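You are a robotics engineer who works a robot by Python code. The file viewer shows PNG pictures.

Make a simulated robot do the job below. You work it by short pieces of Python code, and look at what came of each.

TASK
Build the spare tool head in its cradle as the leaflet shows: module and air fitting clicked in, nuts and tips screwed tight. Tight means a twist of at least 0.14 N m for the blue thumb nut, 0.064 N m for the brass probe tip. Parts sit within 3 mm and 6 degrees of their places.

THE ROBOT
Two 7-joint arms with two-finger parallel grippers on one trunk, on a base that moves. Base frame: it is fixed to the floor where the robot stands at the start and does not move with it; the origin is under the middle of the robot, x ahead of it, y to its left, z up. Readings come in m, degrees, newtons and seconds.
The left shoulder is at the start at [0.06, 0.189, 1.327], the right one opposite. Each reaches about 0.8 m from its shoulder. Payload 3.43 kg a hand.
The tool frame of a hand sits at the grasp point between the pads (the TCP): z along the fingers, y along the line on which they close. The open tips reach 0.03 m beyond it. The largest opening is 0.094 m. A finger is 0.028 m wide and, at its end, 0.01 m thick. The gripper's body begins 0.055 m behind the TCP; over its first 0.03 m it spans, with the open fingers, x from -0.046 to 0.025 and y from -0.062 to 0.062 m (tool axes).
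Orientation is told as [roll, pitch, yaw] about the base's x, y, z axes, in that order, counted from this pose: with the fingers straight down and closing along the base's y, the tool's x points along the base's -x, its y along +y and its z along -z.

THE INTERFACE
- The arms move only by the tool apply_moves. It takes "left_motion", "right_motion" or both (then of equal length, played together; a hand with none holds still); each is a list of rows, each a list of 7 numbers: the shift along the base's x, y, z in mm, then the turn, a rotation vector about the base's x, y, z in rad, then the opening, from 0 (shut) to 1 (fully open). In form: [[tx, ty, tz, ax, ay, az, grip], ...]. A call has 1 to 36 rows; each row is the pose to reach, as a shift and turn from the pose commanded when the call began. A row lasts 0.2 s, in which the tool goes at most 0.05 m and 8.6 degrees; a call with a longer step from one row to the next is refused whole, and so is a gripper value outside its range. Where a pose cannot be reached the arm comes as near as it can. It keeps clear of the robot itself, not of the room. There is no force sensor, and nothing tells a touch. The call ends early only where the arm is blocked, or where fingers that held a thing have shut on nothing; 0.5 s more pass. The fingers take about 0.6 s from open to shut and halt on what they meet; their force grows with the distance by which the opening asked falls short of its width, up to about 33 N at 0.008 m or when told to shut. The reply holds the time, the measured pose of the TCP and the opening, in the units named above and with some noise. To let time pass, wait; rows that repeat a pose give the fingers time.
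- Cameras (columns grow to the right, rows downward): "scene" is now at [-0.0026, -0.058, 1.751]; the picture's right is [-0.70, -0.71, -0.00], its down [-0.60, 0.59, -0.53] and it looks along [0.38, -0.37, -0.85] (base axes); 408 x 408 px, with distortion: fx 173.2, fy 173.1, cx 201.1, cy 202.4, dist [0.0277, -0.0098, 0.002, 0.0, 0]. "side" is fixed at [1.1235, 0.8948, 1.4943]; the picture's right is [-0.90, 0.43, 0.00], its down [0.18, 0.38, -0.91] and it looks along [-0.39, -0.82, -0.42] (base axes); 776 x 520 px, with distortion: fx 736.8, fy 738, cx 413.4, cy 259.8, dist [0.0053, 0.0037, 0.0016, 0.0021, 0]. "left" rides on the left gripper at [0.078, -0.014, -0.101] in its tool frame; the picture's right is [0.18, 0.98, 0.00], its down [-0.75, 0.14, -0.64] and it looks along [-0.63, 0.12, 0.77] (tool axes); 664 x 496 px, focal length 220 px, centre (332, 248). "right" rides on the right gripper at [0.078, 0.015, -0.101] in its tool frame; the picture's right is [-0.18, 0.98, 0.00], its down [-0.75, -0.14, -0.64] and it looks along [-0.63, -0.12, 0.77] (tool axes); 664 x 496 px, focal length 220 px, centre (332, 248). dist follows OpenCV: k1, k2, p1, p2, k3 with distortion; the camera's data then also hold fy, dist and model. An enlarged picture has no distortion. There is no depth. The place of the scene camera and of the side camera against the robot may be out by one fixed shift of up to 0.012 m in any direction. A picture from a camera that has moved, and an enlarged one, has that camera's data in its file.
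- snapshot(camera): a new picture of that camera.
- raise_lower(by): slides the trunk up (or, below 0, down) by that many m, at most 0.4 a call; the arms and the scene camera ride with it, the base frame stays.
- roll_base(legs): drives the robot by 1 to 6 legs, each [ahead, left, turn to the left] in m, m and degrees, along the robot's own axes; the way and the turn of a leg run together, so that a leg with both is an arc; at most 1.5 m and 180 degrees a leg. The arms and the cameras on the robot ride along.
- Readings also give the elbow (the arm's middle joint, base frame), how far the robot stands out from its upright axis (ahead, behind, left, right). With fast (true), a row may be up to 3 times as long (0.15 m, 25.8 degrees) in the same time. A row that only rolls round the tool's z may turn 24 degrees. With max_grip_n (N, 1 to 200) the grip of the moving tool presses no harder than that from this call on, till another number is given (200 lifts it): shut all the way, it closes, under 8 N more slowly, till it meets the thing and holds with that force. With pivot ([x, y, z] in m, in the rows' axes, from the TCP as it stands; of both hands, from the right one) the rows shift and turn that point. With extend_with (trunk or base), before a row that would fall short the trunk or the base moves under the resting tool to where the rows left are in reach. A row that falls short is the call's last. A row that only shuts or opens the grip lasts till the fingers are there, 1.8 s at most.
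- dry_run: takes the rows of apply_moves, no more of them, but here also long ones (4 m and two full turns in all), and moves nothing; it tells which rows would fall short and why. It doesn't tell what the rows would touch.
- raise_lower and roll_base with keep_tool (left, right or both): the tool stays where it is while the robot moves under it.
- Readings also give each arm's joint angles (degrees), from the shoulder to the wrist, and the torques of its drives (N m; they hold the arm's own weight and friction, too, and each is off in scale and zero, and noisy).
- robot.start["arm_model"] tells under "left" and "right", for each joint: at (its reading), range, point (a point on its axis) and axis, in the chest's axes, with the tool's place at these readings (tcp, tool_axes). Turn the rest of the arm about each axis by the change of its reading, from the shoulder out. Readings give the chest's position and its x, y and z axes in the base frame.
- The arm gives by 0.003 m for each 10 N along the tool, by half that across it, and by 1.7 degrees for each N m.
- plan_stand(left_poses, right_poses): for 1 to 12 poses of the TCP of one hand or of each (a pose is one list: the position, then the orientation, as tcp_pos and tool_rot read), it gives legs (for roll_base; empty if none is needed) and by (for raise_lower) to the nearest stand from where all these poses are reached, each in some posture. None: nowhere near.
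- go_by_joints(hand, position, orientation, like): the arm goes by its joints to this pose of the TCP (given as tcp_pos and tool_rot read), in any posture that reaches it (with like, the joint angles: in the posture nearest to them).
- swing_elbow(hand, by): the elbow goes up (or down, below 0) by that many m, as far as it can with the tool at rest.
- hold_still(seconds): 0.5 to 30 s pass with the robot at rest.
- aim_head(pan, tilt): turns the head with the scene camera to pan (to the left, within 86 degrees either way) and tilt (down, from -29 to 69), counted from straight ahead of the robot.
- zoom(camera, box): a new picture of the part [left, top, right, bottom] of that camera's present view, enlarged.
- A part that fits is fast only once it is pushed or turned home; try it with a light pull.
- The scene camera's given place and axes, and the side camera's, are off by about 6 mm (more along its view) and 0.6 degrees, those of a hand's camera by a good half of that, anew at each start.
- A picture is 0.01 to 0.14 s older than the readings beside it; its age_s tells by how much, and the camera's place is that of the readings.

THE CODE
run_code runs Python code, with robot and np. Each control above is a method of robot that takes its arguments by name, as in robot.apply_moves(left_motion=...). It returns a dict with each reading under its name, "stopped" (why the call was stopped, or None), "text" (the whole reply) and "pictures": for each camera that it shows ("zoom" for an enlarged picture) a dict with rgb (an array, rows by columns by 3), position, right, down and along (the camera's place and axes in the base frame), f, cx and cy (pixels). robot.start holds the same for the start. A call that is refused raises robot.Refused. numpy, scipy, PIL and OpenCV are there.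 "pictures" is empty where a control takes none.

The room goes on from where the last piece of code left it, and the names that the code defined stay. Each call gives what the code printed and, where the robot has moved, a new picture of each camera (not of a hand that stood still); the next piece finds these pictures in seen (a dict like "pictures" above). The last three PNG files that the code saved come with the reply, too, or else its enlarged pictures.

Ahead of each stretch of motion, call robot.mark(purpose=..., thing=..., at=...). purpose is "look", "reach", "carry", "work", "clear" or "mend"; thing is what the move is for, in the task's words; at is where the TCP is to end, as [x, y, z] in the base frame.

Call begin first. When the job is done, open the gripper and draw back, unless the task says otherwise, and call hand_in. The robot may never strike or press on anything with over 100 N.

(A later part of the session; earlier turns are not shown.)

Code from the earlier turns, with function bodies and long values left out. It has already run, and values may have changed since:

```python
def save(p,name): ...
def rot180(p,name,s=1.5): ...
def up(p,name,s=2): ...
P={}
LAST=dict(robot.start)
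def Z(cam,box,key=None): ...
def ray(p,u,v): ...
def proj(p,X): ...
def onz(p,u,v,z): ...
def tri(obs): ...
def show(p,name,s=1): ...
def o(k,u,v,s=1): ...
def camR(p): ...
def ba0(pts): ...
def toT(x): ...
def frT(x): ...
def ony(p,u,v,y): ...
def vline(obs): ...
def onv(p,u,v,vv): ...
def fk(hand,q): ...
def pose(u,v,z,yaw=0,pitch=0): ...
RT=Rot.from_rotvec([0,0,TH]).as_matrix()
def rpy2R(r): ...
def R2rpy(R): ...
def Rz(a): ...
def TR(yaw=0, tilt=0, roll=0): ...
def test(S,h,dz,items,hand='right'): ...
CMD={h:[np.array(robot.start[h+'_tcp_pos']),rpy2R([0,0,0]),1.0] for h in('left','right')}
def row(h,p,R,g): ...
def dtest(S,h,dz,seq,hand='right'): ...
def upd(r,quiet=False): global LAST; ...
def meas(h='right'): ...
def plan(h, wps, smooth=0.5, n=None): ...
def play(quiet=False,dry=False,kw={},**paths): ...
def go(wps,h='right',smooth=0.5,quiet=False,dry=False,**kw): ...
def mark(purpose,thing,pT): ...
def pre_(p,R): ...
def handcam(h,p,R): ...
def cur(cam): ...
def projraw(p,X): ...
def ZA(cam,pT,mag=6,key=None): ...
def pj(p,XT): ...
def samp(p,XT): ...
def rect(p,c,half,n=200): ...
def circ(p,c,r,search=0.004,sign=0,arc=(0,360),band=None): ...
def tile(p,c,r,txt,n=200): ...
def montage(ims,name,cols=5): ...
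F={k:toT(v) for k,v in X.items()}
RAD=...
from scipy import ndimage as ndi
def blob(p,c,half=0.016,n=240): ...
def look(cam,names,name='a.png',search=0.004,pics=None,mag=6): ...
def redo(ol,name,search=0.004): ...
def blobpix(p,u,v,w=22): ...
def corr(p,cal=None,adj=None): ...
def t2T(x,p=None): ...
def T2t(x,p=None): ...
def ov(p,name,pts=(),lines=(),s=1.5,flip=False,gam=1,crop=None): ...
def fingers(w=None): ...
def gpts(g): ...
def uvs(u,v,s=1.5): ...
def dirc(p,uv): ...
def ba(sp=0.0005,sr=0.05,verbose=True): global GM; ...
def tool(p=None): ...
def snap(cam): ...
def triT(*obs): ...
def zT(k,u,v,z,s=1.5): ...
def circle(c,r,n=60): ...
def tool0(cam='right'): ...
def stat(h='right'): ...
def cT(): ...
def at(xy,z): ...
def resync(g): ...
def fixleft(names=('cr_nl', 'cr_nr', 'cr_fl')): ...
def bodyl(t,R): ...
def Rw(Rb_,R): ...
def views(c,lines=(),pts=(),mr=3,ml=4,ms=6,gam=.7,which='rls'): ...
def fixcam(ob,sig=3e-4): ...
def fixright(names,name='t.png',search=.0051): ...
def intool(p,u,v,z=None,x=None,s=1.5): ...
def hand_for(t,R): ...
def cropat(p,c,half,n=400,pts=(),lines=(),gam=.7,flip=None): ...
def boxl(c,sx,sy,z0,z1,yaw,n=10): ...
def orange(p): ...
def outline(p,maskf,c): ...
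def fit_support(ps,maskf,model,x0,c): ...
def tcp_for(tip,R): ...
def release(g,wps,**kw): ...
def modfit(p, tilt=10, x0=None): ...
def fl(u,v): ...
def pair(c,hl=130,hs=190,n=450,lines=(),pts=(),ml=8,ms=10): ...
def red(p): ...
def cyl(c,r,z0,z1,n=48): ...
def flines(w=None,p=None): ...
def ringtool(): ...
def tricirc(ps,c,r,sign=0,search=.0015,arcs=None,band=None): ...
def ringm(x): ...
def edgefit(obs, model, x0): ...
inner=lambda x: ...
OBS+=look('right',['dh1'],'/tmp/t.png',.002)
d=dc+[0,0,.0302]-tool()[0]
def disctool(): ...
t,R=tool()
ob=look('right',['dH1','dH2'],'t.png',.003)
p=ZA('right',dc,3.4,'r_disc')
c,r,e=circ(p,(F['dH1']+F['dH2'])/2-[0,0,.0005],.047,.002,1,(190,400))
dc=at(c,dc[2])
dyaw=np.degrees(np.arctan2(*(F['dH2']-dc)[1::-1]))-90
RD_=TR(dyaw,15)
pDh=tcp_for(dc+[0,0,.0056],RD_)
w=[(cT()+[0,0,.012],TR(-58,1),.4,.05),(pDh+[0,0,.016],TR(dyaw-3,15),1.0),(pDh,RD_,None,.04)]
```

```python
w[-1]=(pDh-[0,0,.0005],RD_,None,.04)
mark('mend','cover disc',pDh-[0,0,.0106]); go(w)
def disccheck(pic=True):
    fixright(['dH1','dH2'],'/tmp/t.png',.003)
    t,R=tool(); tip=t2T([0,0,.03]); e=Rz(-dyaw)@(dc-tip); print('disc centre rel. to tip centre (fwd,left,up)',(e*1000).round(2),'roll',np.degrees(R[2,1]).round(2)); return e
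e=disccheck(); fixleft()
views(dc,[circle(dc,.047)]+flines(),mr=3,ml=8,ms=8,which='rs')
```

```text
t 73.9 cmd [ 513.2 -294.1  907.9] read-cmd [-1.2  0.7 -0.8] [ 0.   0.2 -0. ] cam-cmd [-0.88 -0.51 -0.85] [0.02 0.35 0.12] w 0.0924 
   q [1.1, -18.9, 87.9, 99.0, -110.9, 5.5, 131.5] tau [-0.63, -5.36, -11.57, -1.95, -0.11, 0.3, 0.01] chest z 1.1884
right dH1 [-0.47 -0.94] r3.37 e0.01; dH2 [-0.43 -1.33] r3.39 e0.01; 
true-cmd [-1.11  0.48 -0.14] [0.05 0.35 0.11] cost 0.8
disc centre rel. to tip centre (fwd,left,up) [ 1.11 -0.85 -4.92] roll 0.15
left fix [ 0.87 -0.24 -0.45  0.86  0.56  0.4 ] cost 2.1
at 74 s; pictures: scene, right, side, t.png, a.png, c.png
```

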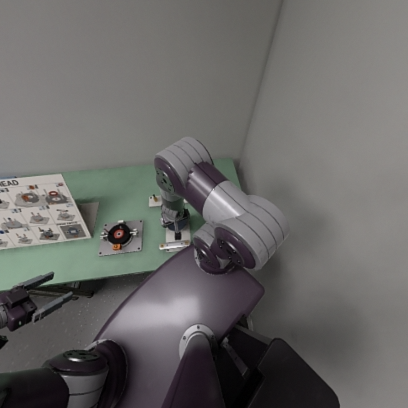

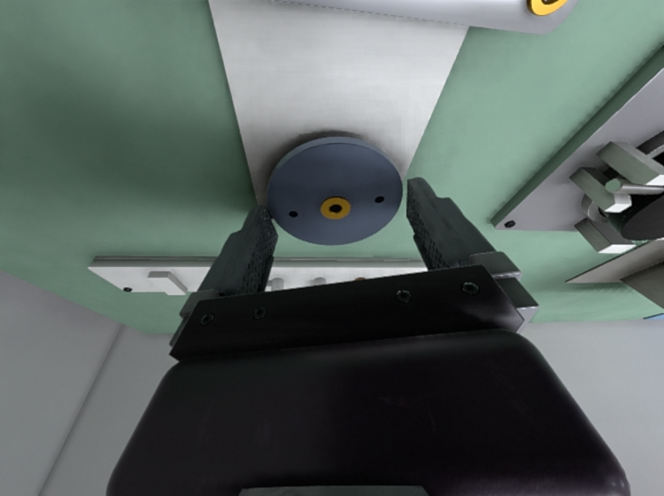

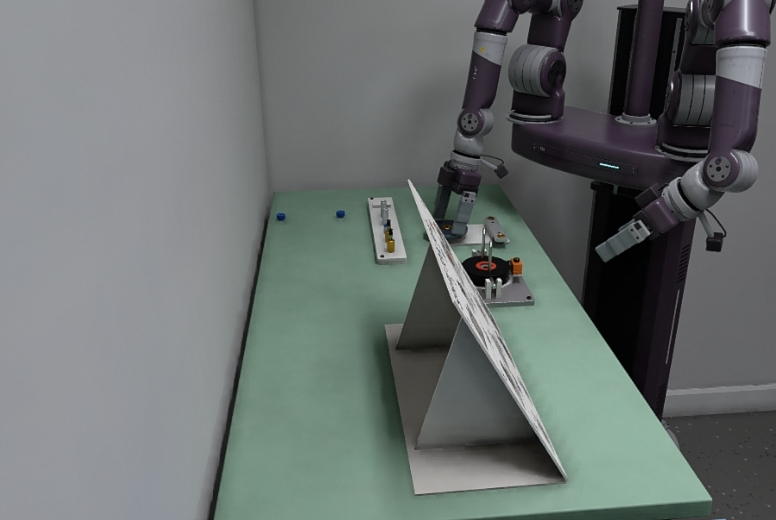

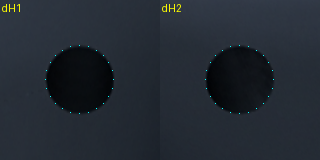

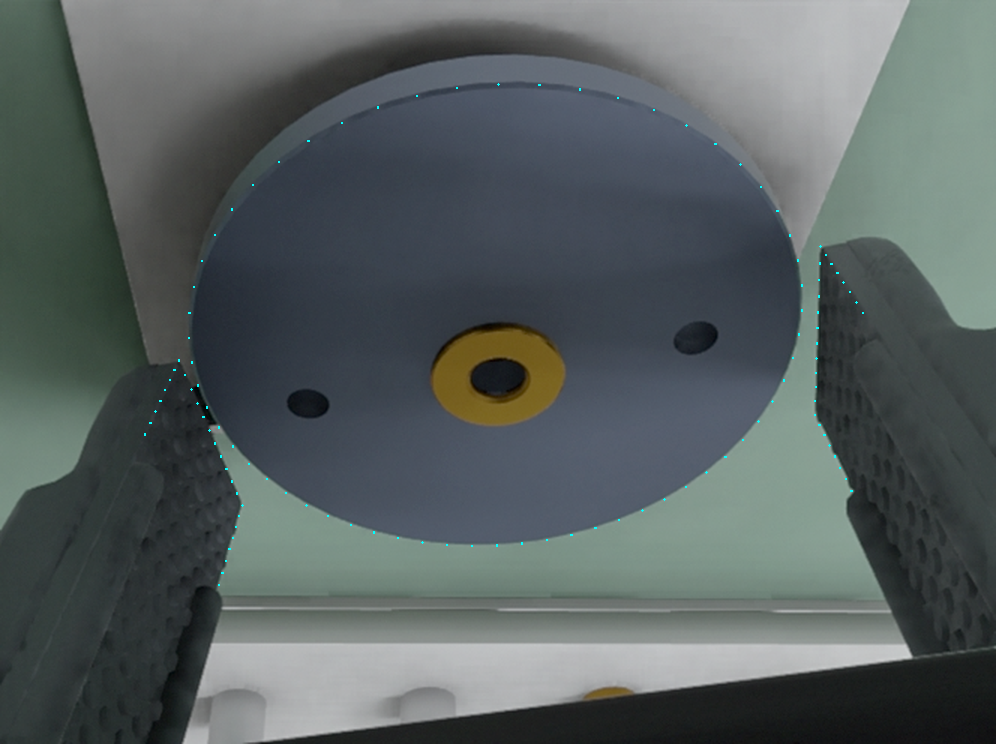

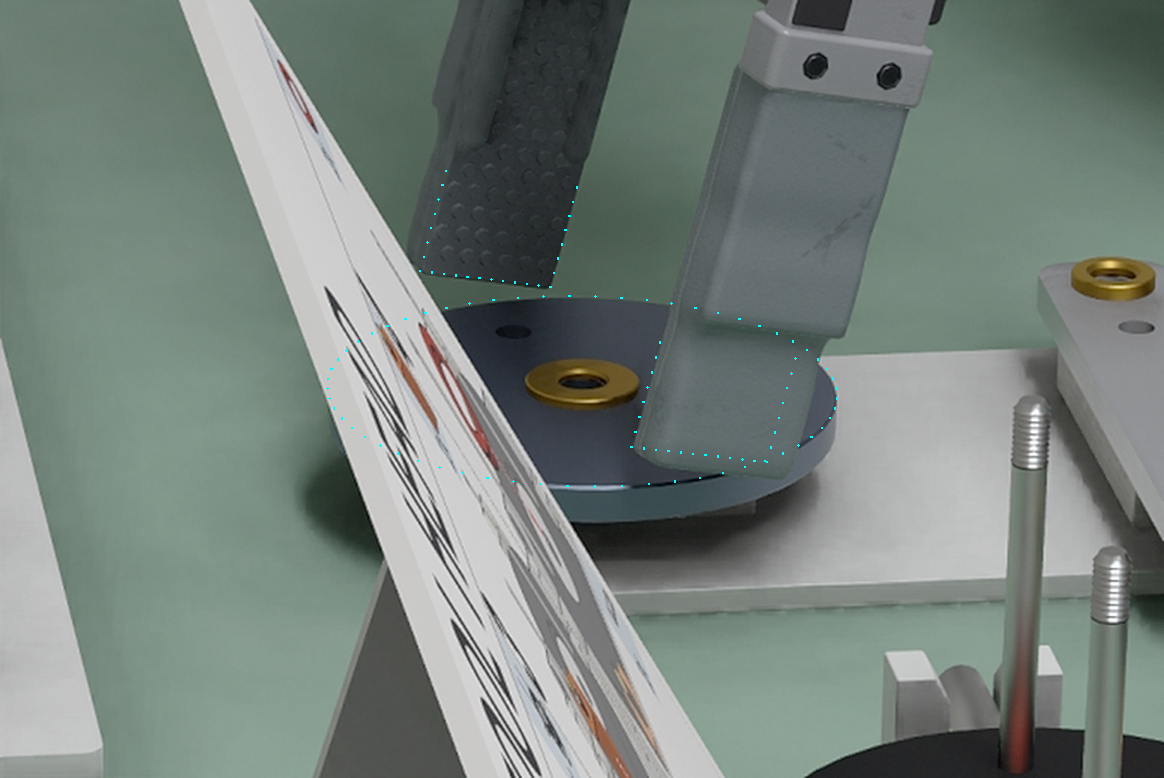

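```python
_plan=plan
def plan(h,wps,smooth=0.5,n=None):
    pa=_plan(h,wps,smooth,n); gf=pa[-1][2]; last=CMD[h][2]; out=[]
    for p,R,g in pa:
        if abs(g-gf)<.045 and (abs(last-gf)>1e-9): g=gf if abs(g-last)>1e-9 else last
        elif abs(g-last)<.04: g=last
        out.append((p,R,g)); last=g
    return out
p0=cT(); p1=p0+Rz(dyaw)@[.001,e[1],-.0022]; Rr=CMD['right'][1]
play(right=[(frT((p0+p1)/2),Rr,.93),(frT(p1),Rr,1.0),(frT(p1),Rr,1.0)]); e=disccheck()
```

```text
t 74.5 cmd [ 514.4 -294.6  905.7] read-cmd [-0.8  0.7 -0.7] [-0.1  0.2  0. ] cam-cmd [-0.95  0.35  0.2 ] [-0.04  0.32 -0.04] w 0.0937 
   q [1.5, -18.5, 88.1, 98.5, -111.0, 5.4, 131.1] tau [-0.15, -5.48, -11.59, -1.96, -0.07, 0.17, -0.03] chest z 1.1884
right dH1 [-0.7 -0.5] r3.39 e0.01; dH2 [-0.79 -0.76] r3.40 e0.02; 
true-cmd [-0.63  0.87  0.63] [ 0.02  0.32 -0.09] cost 0.8
disc centre rel. to tip centre (fwd,left,up) [-0.47 -0.2  -3.49] roll 0.11
at 75 s; pictures: scene, side, t.png
```

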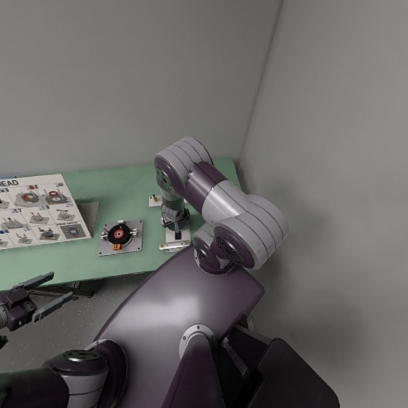

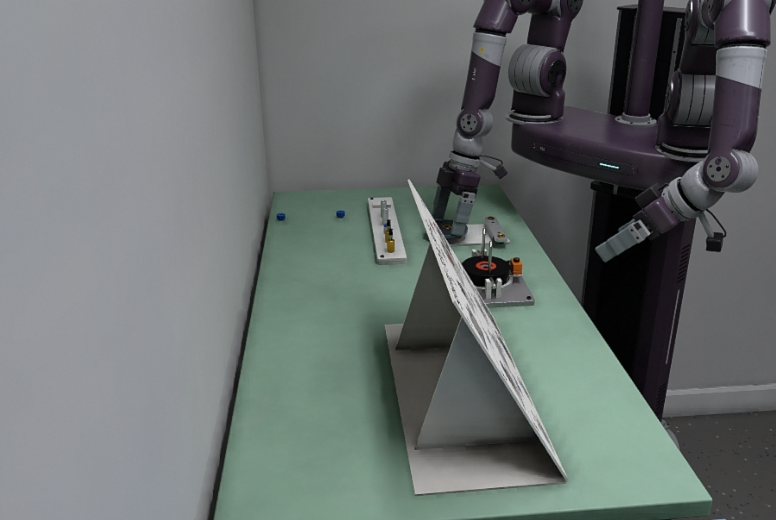

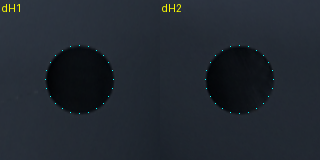

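```python
go([(cT()+Rz(dyaw)@[0,-.0002,-.0035],None,None,.008)],smooth=.2); e=disccheck()
ob=look('side',['dH1'],'t.png',.002); ob=look('right',['cr_fr'],'t.png',.002)
```

```text
t 75.4 cmd [ 514.4 -294.8  902.2] read-cmd [-0.8  1.2 -0.4] [-0.1  0.3  0. ] cam-cmd [-0.63 -0.67 -0.24] [-0.13  0.33 -0.02] w 0.0937 
   q [1.5, -17.7, 88.8, 97.6, -116.4, 5.7, 136.5] tau [-0.49, -5.56, -11.44, -2.02, -0.02, 0.26, -0.02] chest z 1.1896
right dH1 [-0.94 -1.43] r3.36 e0.01; dH2 [-1.03 -2.08] r3.38 e0.01; 
true-cmd [-0.7   0.83  0.81] [-0.02  0.34 -0.09] cost 2.8
disc centre rel. to tip centre (fwd,left,up) [-0.38  0.04 -0.17] roll 0.07
side dH1 [ 0.21 -0.4 ] r3.40 e0.06; 
right cr_fr [0.7 1.2] r5.51 e0.00;
at 75 s; pictures: scene, right, side, t.png, t.png
```

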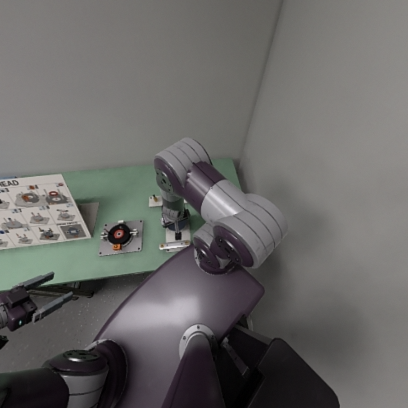

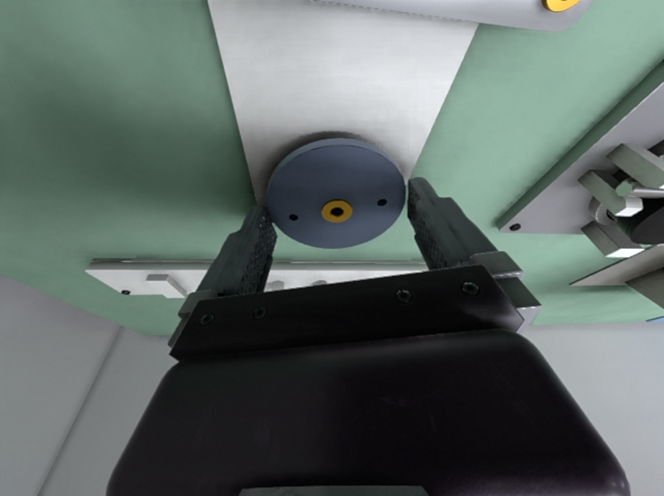

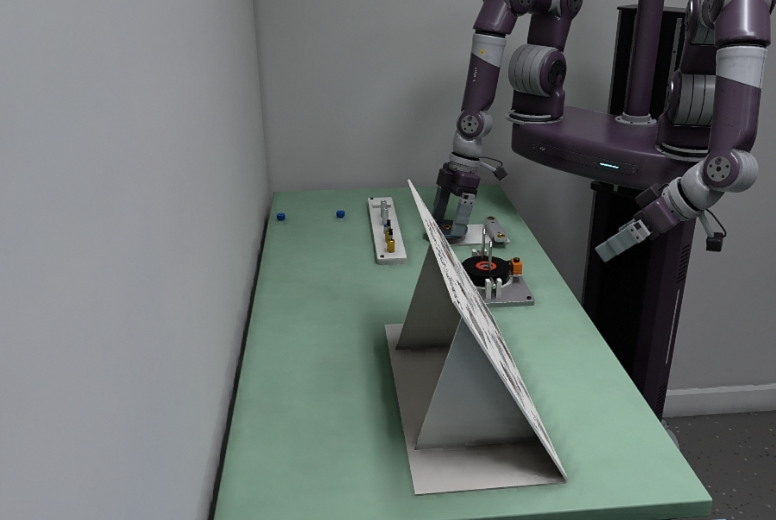

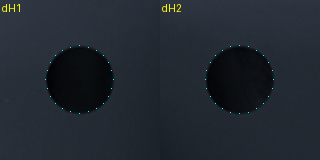

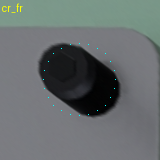

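```python
go([(cT()+[0,0,-.005],None,None,.008)],smooth=.2); e=disccheck(); fixright(['cr_fr','rack_r'],'/tmp/t.png'); print(t2T([0,0,.03])*1000)
fixleft(); views(dc,[circle(dc,.047)]+flines(),mr=3,ml=8,ms=8,which='ls')
```

```text
t 77.0 cmd [ 514.4 -294.8  897.2] read-cmd [-1.   0.5 -0.8] [-0.1  0.3  0. ] cam-cmd [-0.96 -0.02  0.02] [-0.03  0.2  -0.05] w 0.0937 
   q [1.5, -17.4, 90.1, 96.4, -120.3, 5.9, 140.6] tau [-0.58, -5.36, -11.57, -1.68, -0.07, 0.29, 0.03] chest z 1.1884
right dH1 [ 0.65 -1.17] r3.42 e0.01; dH2 [ 0.36 -0.95] r3.43 e0.01; 
true-cmd [-0.98  1.07 -0.43] [ 0.05  0.22 -0.1 ] cost 1.5
disc centre rel. to tip centre (fwd,left,up) [-0.25 -0.29  6.06] roll 0.11
right cr_fr [1.1  0.77] r5.62 e0.00; rack_r [ 1.58 -2.3 ] r6.13 e0.00; 
true-cmd [-0.86  0.61 -0.8 ] [-0.04  0.21  0.  ] cost 0.7
[ 520.9374 -292.1514  867.4096]
left fix [ 0.73 -0.21 -0.42  0.81  0.75  0.41] cost 2.0
at 77 s; pictures: scene, right, side, t.png, b.png, c.png
```

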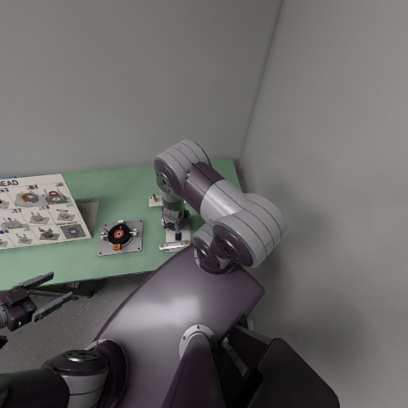

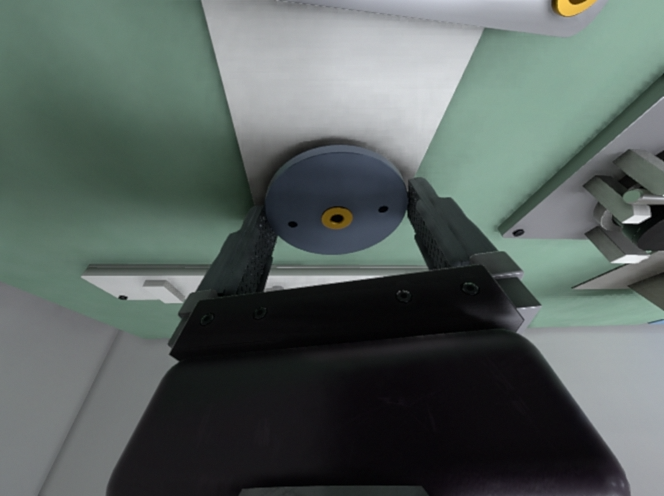

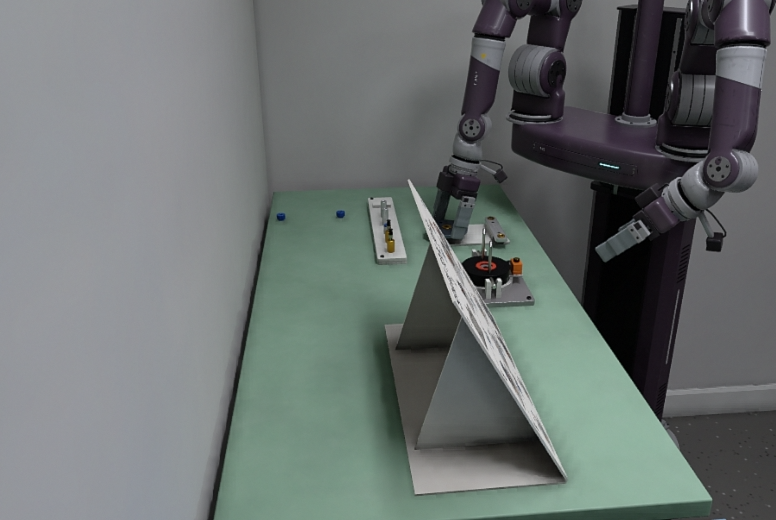

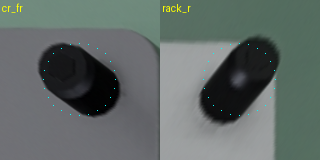

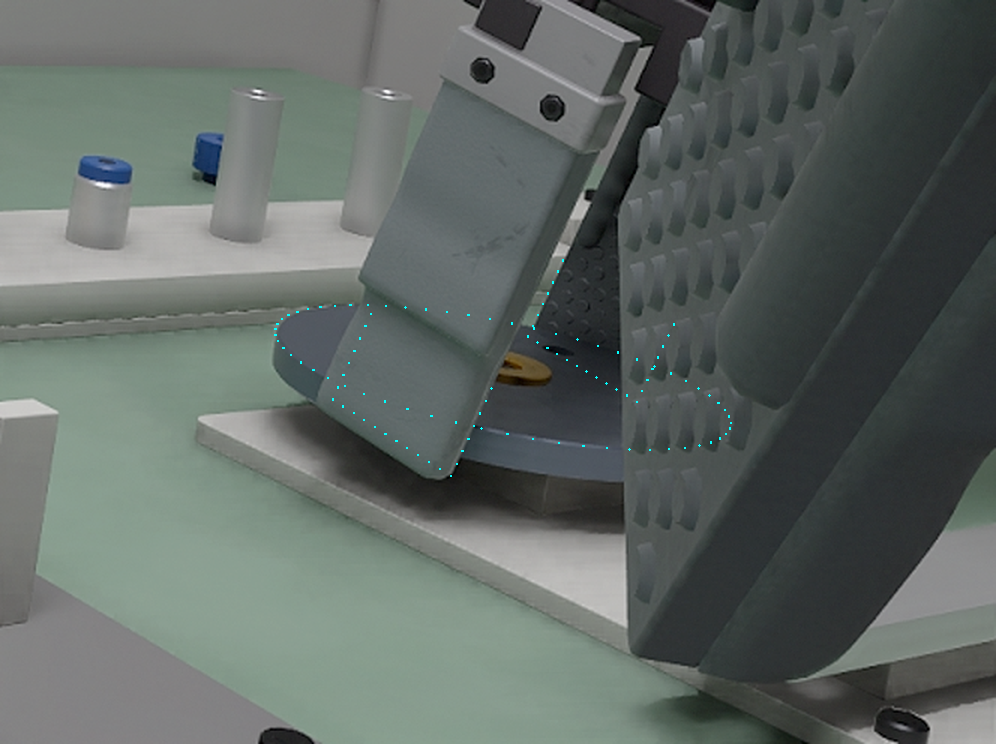

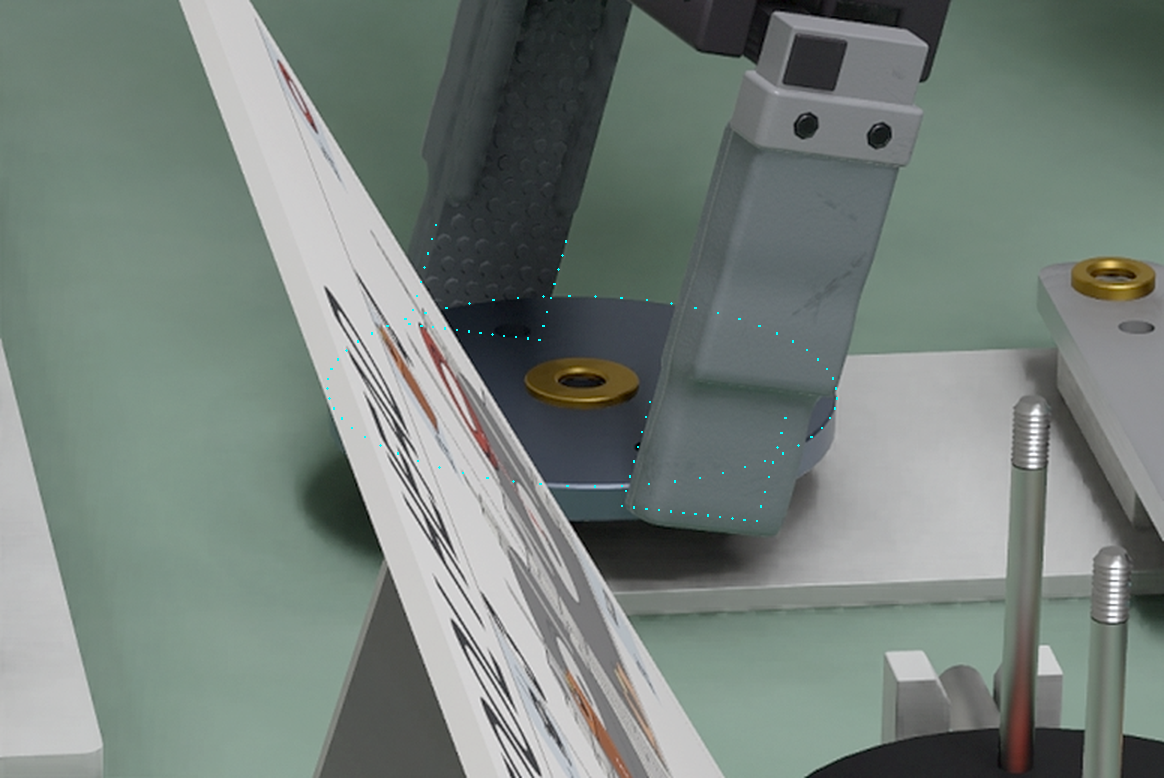

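```python
go([(None,None,.88)],smooth=.3)
def studtip(c,ps,show=None):
    # stud axis from its two long edges just under the thread, in each picture
    A=[];b=[]
    for p in ps:
        q=corr(p); o_=toT(q['position']); d=(c-o_)*[1,1,0]; d/=np.linalg.norm(d); n=np.array([-d[1],d[0],0])
        s=np.arange(-.006,.006,.00004); zs=np.linspace(c[2]-.035,c[2]-.014,40)
        G=np.sqrt(samp(p,at(c,0)+s[None,:,None]*n+zs[:,None,None]*np.array([0,0,1.]))+5); g=np.linalg.norm(ndi.gaussian_filter1d(G,3,axis=1,order=1),axis=-1).mean(0)
        k=int(round(.006/.00004)); sc=np.sqrt(g[:-k]*g[k:]); i=np.argmax(sc); off=s[i]+.003; A.append(n[:2]);b.append(n[:2]@c[:2]+off)
    x=np.linalg.lstsq(np.array(A),np.array(b),rcond=None)[0]; print((x*1000).round(2),((np.array(A)@x-b)*1000).round(2)); return at(x,c[2])
cs=at(F['bc'],.935); ps=[ZA('left',cs,6,'l'),ZA('side',cs,8,'s')]
SL=studtip(at(F['bc'],.9563)+[0,.031,0],ps); SR=studtip(at(F['bc'],.9563)-[0,.031,0],ps); print(F['bc'],(SL+SR)/2)
montage([cropat(p,c,h,330,[c],cyl(c,.003,c[2]-.02,c[2]-.002,12)) for c in(SL,SR) for p,h in zip(ps+[P['r_studs']],(50,70,50))],'a.png',3)
```

```text
t 77.6 cmd [ 514.4 -294.8  897.2] read-cmd [-0.9 -0.8 -0.5] [-0.2  0.4  0. ] cam-cmd [-1.18 -0.37 -1.22] [-0.12  0.38  0.11] w 0.0918 
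   q [1.6, -16.9, 89.6, 96.6, -120.2, 6.0, 140.3] tau [0.01, -5.2, -12.22, -2.01, -0.04, 0.26, -0.03] chest z 1.1883
[483.49 -15.54] [0. 0.]
[483.38 -77.52] [-0. -0.]
[ 0.4838 -0.0454  0.889 ] [ 0.4834 -0.0465  0.9563]
at 78 s; pictures: scene, side, a.png
```

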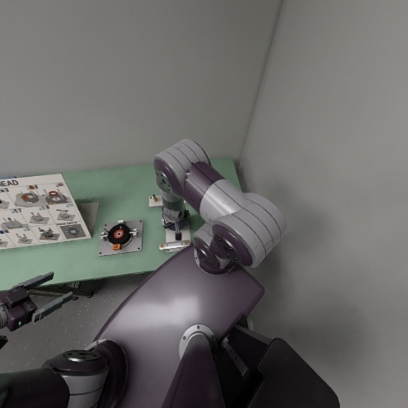

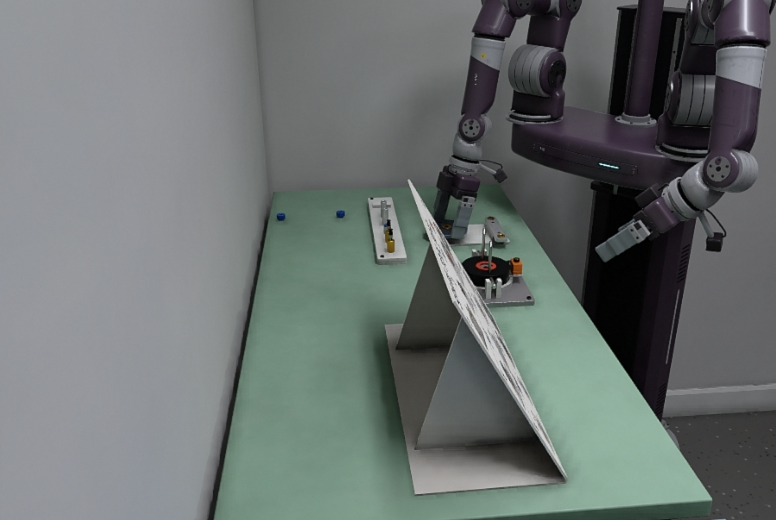

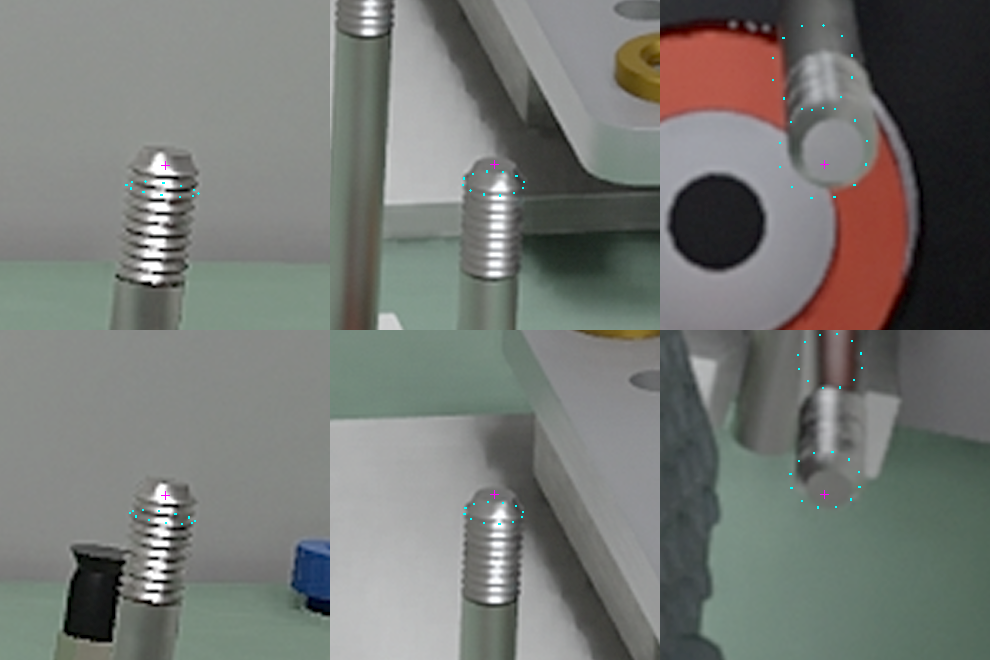

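```python
fixleft(); ps=[ZA('left',cs,6,'l'),ZA('side',cs,8,'s')]
SL=studtip(at(F['bc'],.9565)+[0,.031,0],ps); SR=studtip(at(F['bc'],.9565)-[0,.031,0],ps); SC=(SL+SR)/2; print(F['bc'],SC)
fixright(['cr_fr','rack_r'],'/tmp/t.png')
HT=[T2t(F['dH1']),T2t(F['dH2'])]
def holes():
    for i in(0,1):
        c=t2T(HT[i]); p=ZA('right',c,6); cc,r,e=circ(p,c,.0034,.002,1); HT[i]=T2t(cc); print('  hole',(HT[i]*1000).round(2),(cc*1000).round(2),round(r*1000,2),round(e,2))
    print('  dist',np.linalg.norm(HT[0]-HT[1])*1000)
holes()
mark('carry','cover disc',at(SC,.923)-[.007,0,0])
go([(cT()+[0,0,.012],None,None,.03)],smooth=.3); holes()
```

```text
left fix [ 0.84 -0.22 -0.36  0.91  0.75  0.34] cost 2.3
[483.75 -14.41] [-0. -0.]
[483.65 -76.32] [-0.  0.]
[ 0.4838 -0.0454  0.889 ] [ 0.4837 -0.0454  0.9565]
right cr_fr [-1.17 -0.75] r5.57 e0.00; rack_r [-2.25  1.86] r5.99 e0.00; 
true-cmd [-0.81 -0.65 -0.54] [-0.13  0.36  0.1 ] cost 0.3
  hole [ -1.54 -30.98  24.02] [ 529.3  -323.27  873.84] 3.39 0.01
  hole [-1.4  31.02 23.95] [ 512.33 -263.64  873.84] 3.4 0.01
  dist 62.00141248966867
t 78.8 cmd [ 514.4 -294.8  909.2] read-cmd [ 0.1  0.1 -0. ] [-0.2  0.4  0. ] cam-cmd [-0.39 -0.19  0.23] [-0.23  0.39  0.02] w 0.0917 
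   q [1.8, -16.4, 84.8, 100.6, -119.1, 5.8, 139.0] tau [-0.33, -4.92, -12.51, -1.87, -0.01, 0.33, -0.05] chest z 1.1884
  hole [ -1.55 -30.99  24.02] [ 529.67 -322.87  886.65] 3.39 0.01
  hole [-1.42 31.   23.95] [ 512.8  -263.23  886.56] 3.42 0.02
  dist 61.98396148520185
at 79 s; pictures: scene, right, side, t.png
```

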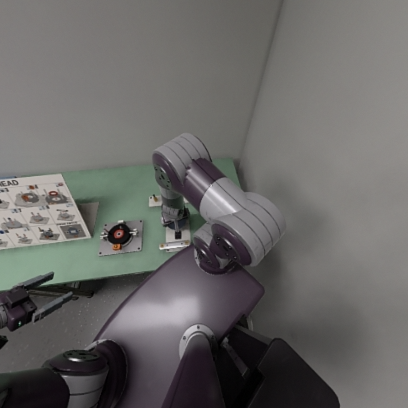

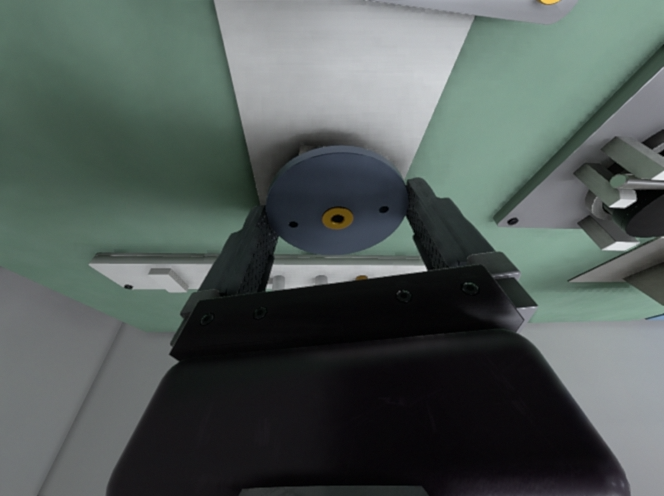

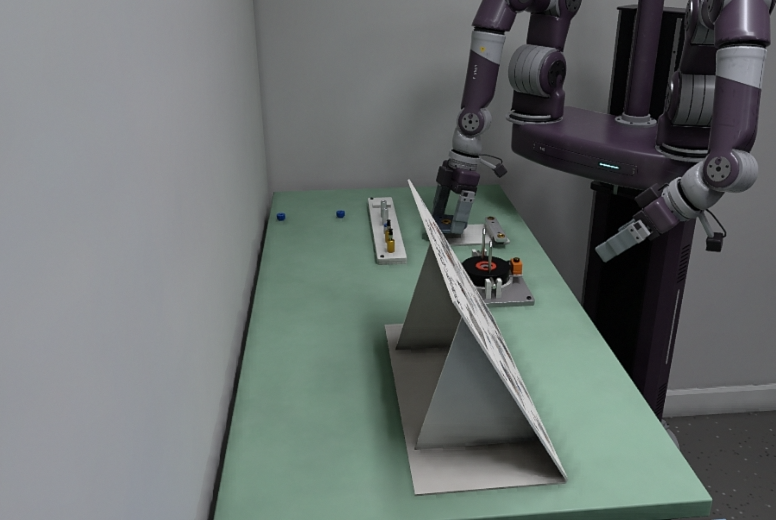

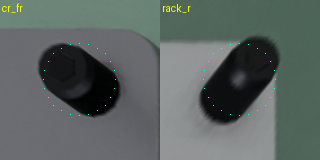

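```python
def tcp_pt(pt,xt,R): return np.array(pt)-toT(R@xt)
hm=(HT[0]+HT[1])/2; Rp=TR(-.2,15)
w=[(tcp_pt([.51,-.25,.965],hm,TR(12,15)),TR(12,15),None,.12),(tcp_pt([.495,-.17,.984],hm,TR(6,15)),TR(6,15),None,.13),(tcp_pt(at(SC,.982),hm,Rp),Rp,None,.12),(tcp_pt(at(SC,.9665),hm,Rp),None,None,.04)]
r=robot.dry_run(right_motion=[row('right',*x) for x in plan('right',w)]); print(r['text'])
assert 'every row' in r['text']
go(w); fixleft(); OBS+=fixright(['cr_nl','cr_nr','bh2'],'/tmp/t.png'); holes(); print(SR,SL)
views(at(SC,.955),[circle(at(c,.9665),.0034,16) for c in(SL,SR)]+[circle(at(SC,.9605),.047)],mr=3,ml=6,ms=8)
```

```text
every row is in reach
t 83.1 cmd [476.1 -45.3 989.3] read-cmd [-0.6 -0.8 -1.6] [-0.3  0.2  0.2] cam-cmd [-0.54 -0.27 -0.3 ] [-0.14  0.25  0.21] w 0.0917 
   q [-34.6, 43.7, -5.0, 111.7, -30.7, 28.6, 99.3] tau [-0.15, -13.95, -12.32, -3.15, -0.18, -0.01, -0.04] chest z 1.1872
left fix [ 0.18 -0.65  0.01  0.48  0.24 -0.31] cost 0.7
right cr_nl [ 0.1  -0.21] r4.49 e0.00; cr_nr [ 0.14 -0.24] r4.51 e0.00; bh2 [ 0.17 -0.14] r3.43 e0.01; 
true-cmd [-0.65 -0.01 -0.31] [-0.16  0.26  0.2 ] cost 0.2
  hole [ -1.69 -31.02  24.06] [483.16 -76.43 966.22] 3.43 0.02
  hole [-1.53 31.02 23.98] [482.99 -14.39 966.09] 3.42 0.01
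  dist 62.03933477510182
[ 0.4836 -0.0763  0.9565] [ 0.4838 -0.0144  0.9565]
at 83 s; pictures: scene, right, side, a.png, b.png, c.png
```

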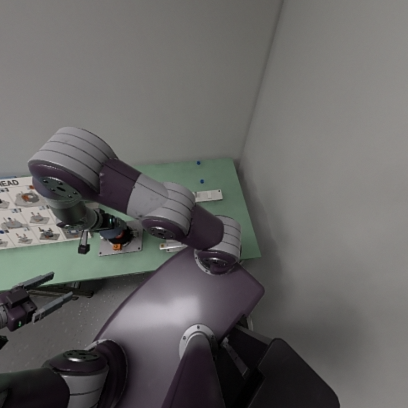

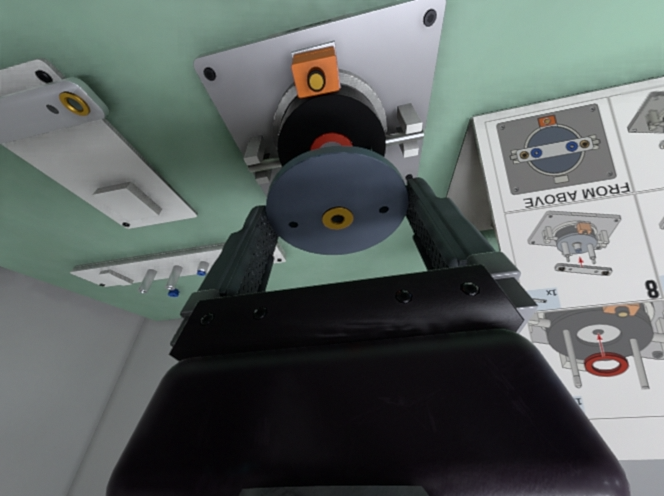

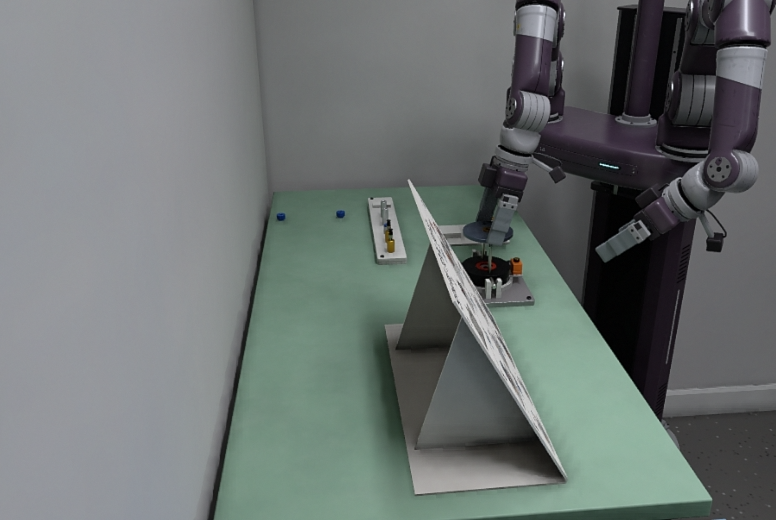

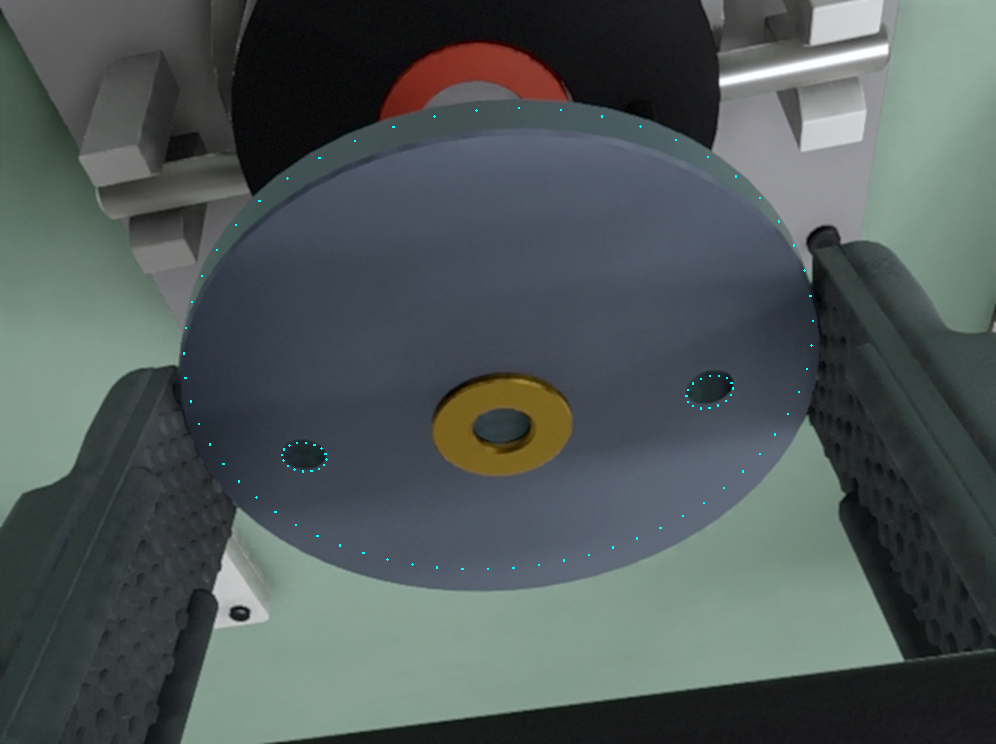

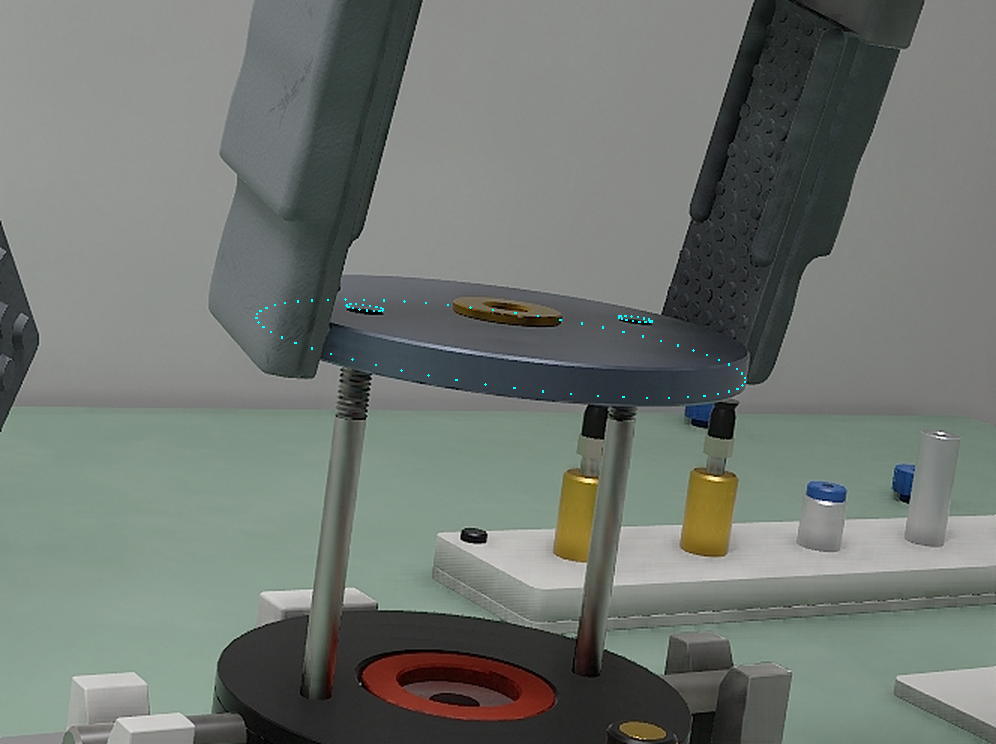

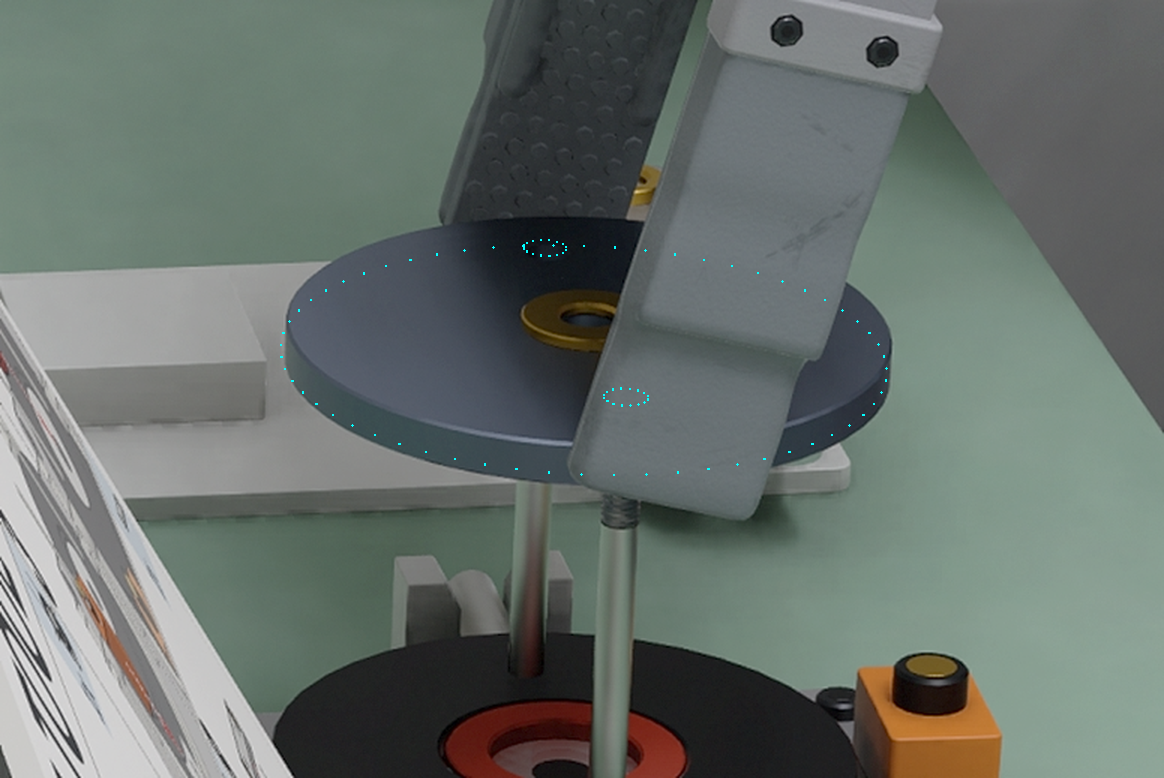

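```python
p1=cT()+[.0006,0,-.0015]; Rp=TR(-.45,15)
go([(p1,Rp,None,.008),(p1-[0,0,.0065],None,None,.012)],smooth=.2); fixright(['cr_nl','cr_nr','bh2'],'/tmp/t.png'); print([ (t2T(h)*1000).round(2) for h in HT])
views(at(SC,.955),mr=3.5,which='r')
```

```text
t 84.4 cmd [476.7 -45.3 981.3] read-cmd [-2.3 -1.8 -1.8] [ 0.1  0.2 -0.1] cam-cmd [ 0.01 -0.97  0.14] [ 0.15  0.19 -0.09] w 0.0917 
   q [-34.4, 44.4, -4.3, 111.6, -32.1, 27.2, 101.3] tau [-0.55, -13.45, -12.16, -3.32, -0.24, 0.05, 0.02] chest z 1.1871
right cr_nl [ 0.81 -0.09] r4.54 e0.00; cr_nr [ 0.71 -0.64] r4.54 e0.00; bh2 [ 0.64 -1.24] r3.45 e0.01; 
true-cmd [-0.56 -0.68 -0.58] [ 0.18  0.2  -0.05] cost 0.6
[array([483.6 , -77.04, 957.78]), array([483.97, -15.  , 958.01])]
at 84 s; pictures: scene, right, side, t.png, a.png
```

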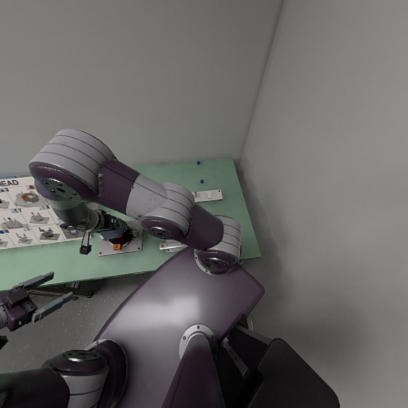

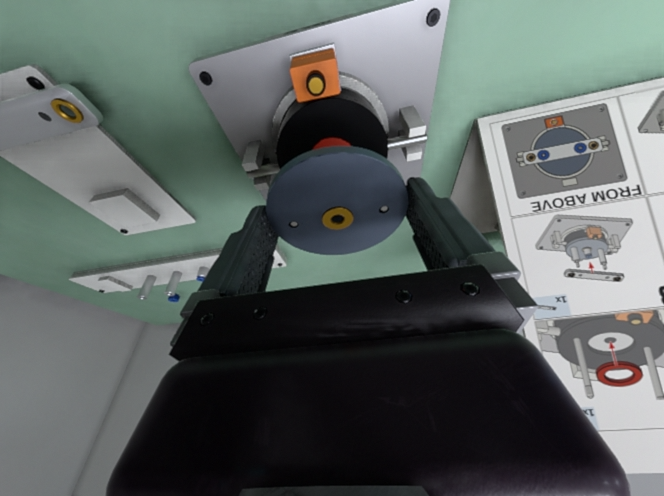

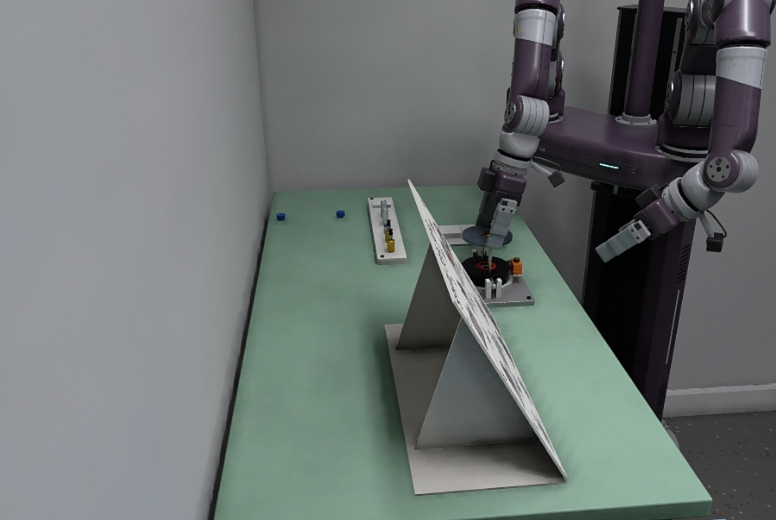

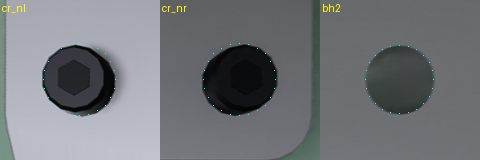

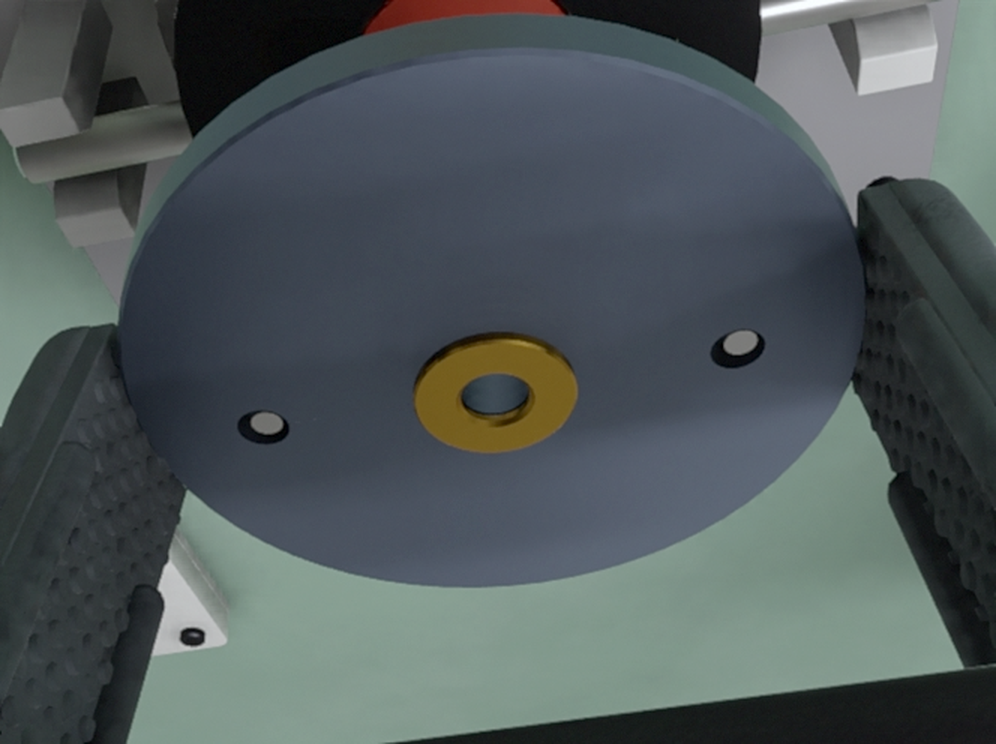

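```python
p1=cT()+[0,.0005,-.008]; p2=at(p1,cT()[2]-.0575)
go([(p1,None,None,.02),(p2+[0,0,.005],None,None,.04),(p2,None,None,.015)],smooth=.3); fixleft(); fixright(['cr_nl','cr_nr','bh2'],'/tmp/t.png'); print([ (t2T(h)*1000).round(2) for h in HT])
views(at(SC,.90),mr=3,ml=5,ms=8,which='ls')
```

```text
t 86.7 cmd [476.7 -44.8 923.8] read-cmd [-0.4 -0.5  0.3] [ 0.1  0.2 -0.1] cam-cmd [-0.12 -0.62  0.52] [0.07 0.38 0.08] w 0.0917 
   q [-34.3, 51.0, -0.3, 107.9, -41.0, 21.7, 110.9] tau [0.44, -14.75, -13.07, -2.58, -0.15, 0.07, -0.03] chest z 1.1871
left fix [ 0.3  -0.76  0.13  0.46  0.04 -0.3 ] cost 1.0
right cr_nl [-0.63 -0.19] r4.62 e0.00; cr_nr [-0.41  0.03] r4.68 e0.00; bh2 [-0.39  2.56] r2.69 e0.30; 
true-cmd [0.42 0.08 0.68] [-0.36  0.43 -0.1 ] cost 12.7
[array([484.46, -75.99, 901.8 ]), array([484.89, -13.96, 901.44])]
at 87 s; pictures: scene, right, side, t.png, b.png, c.png
```

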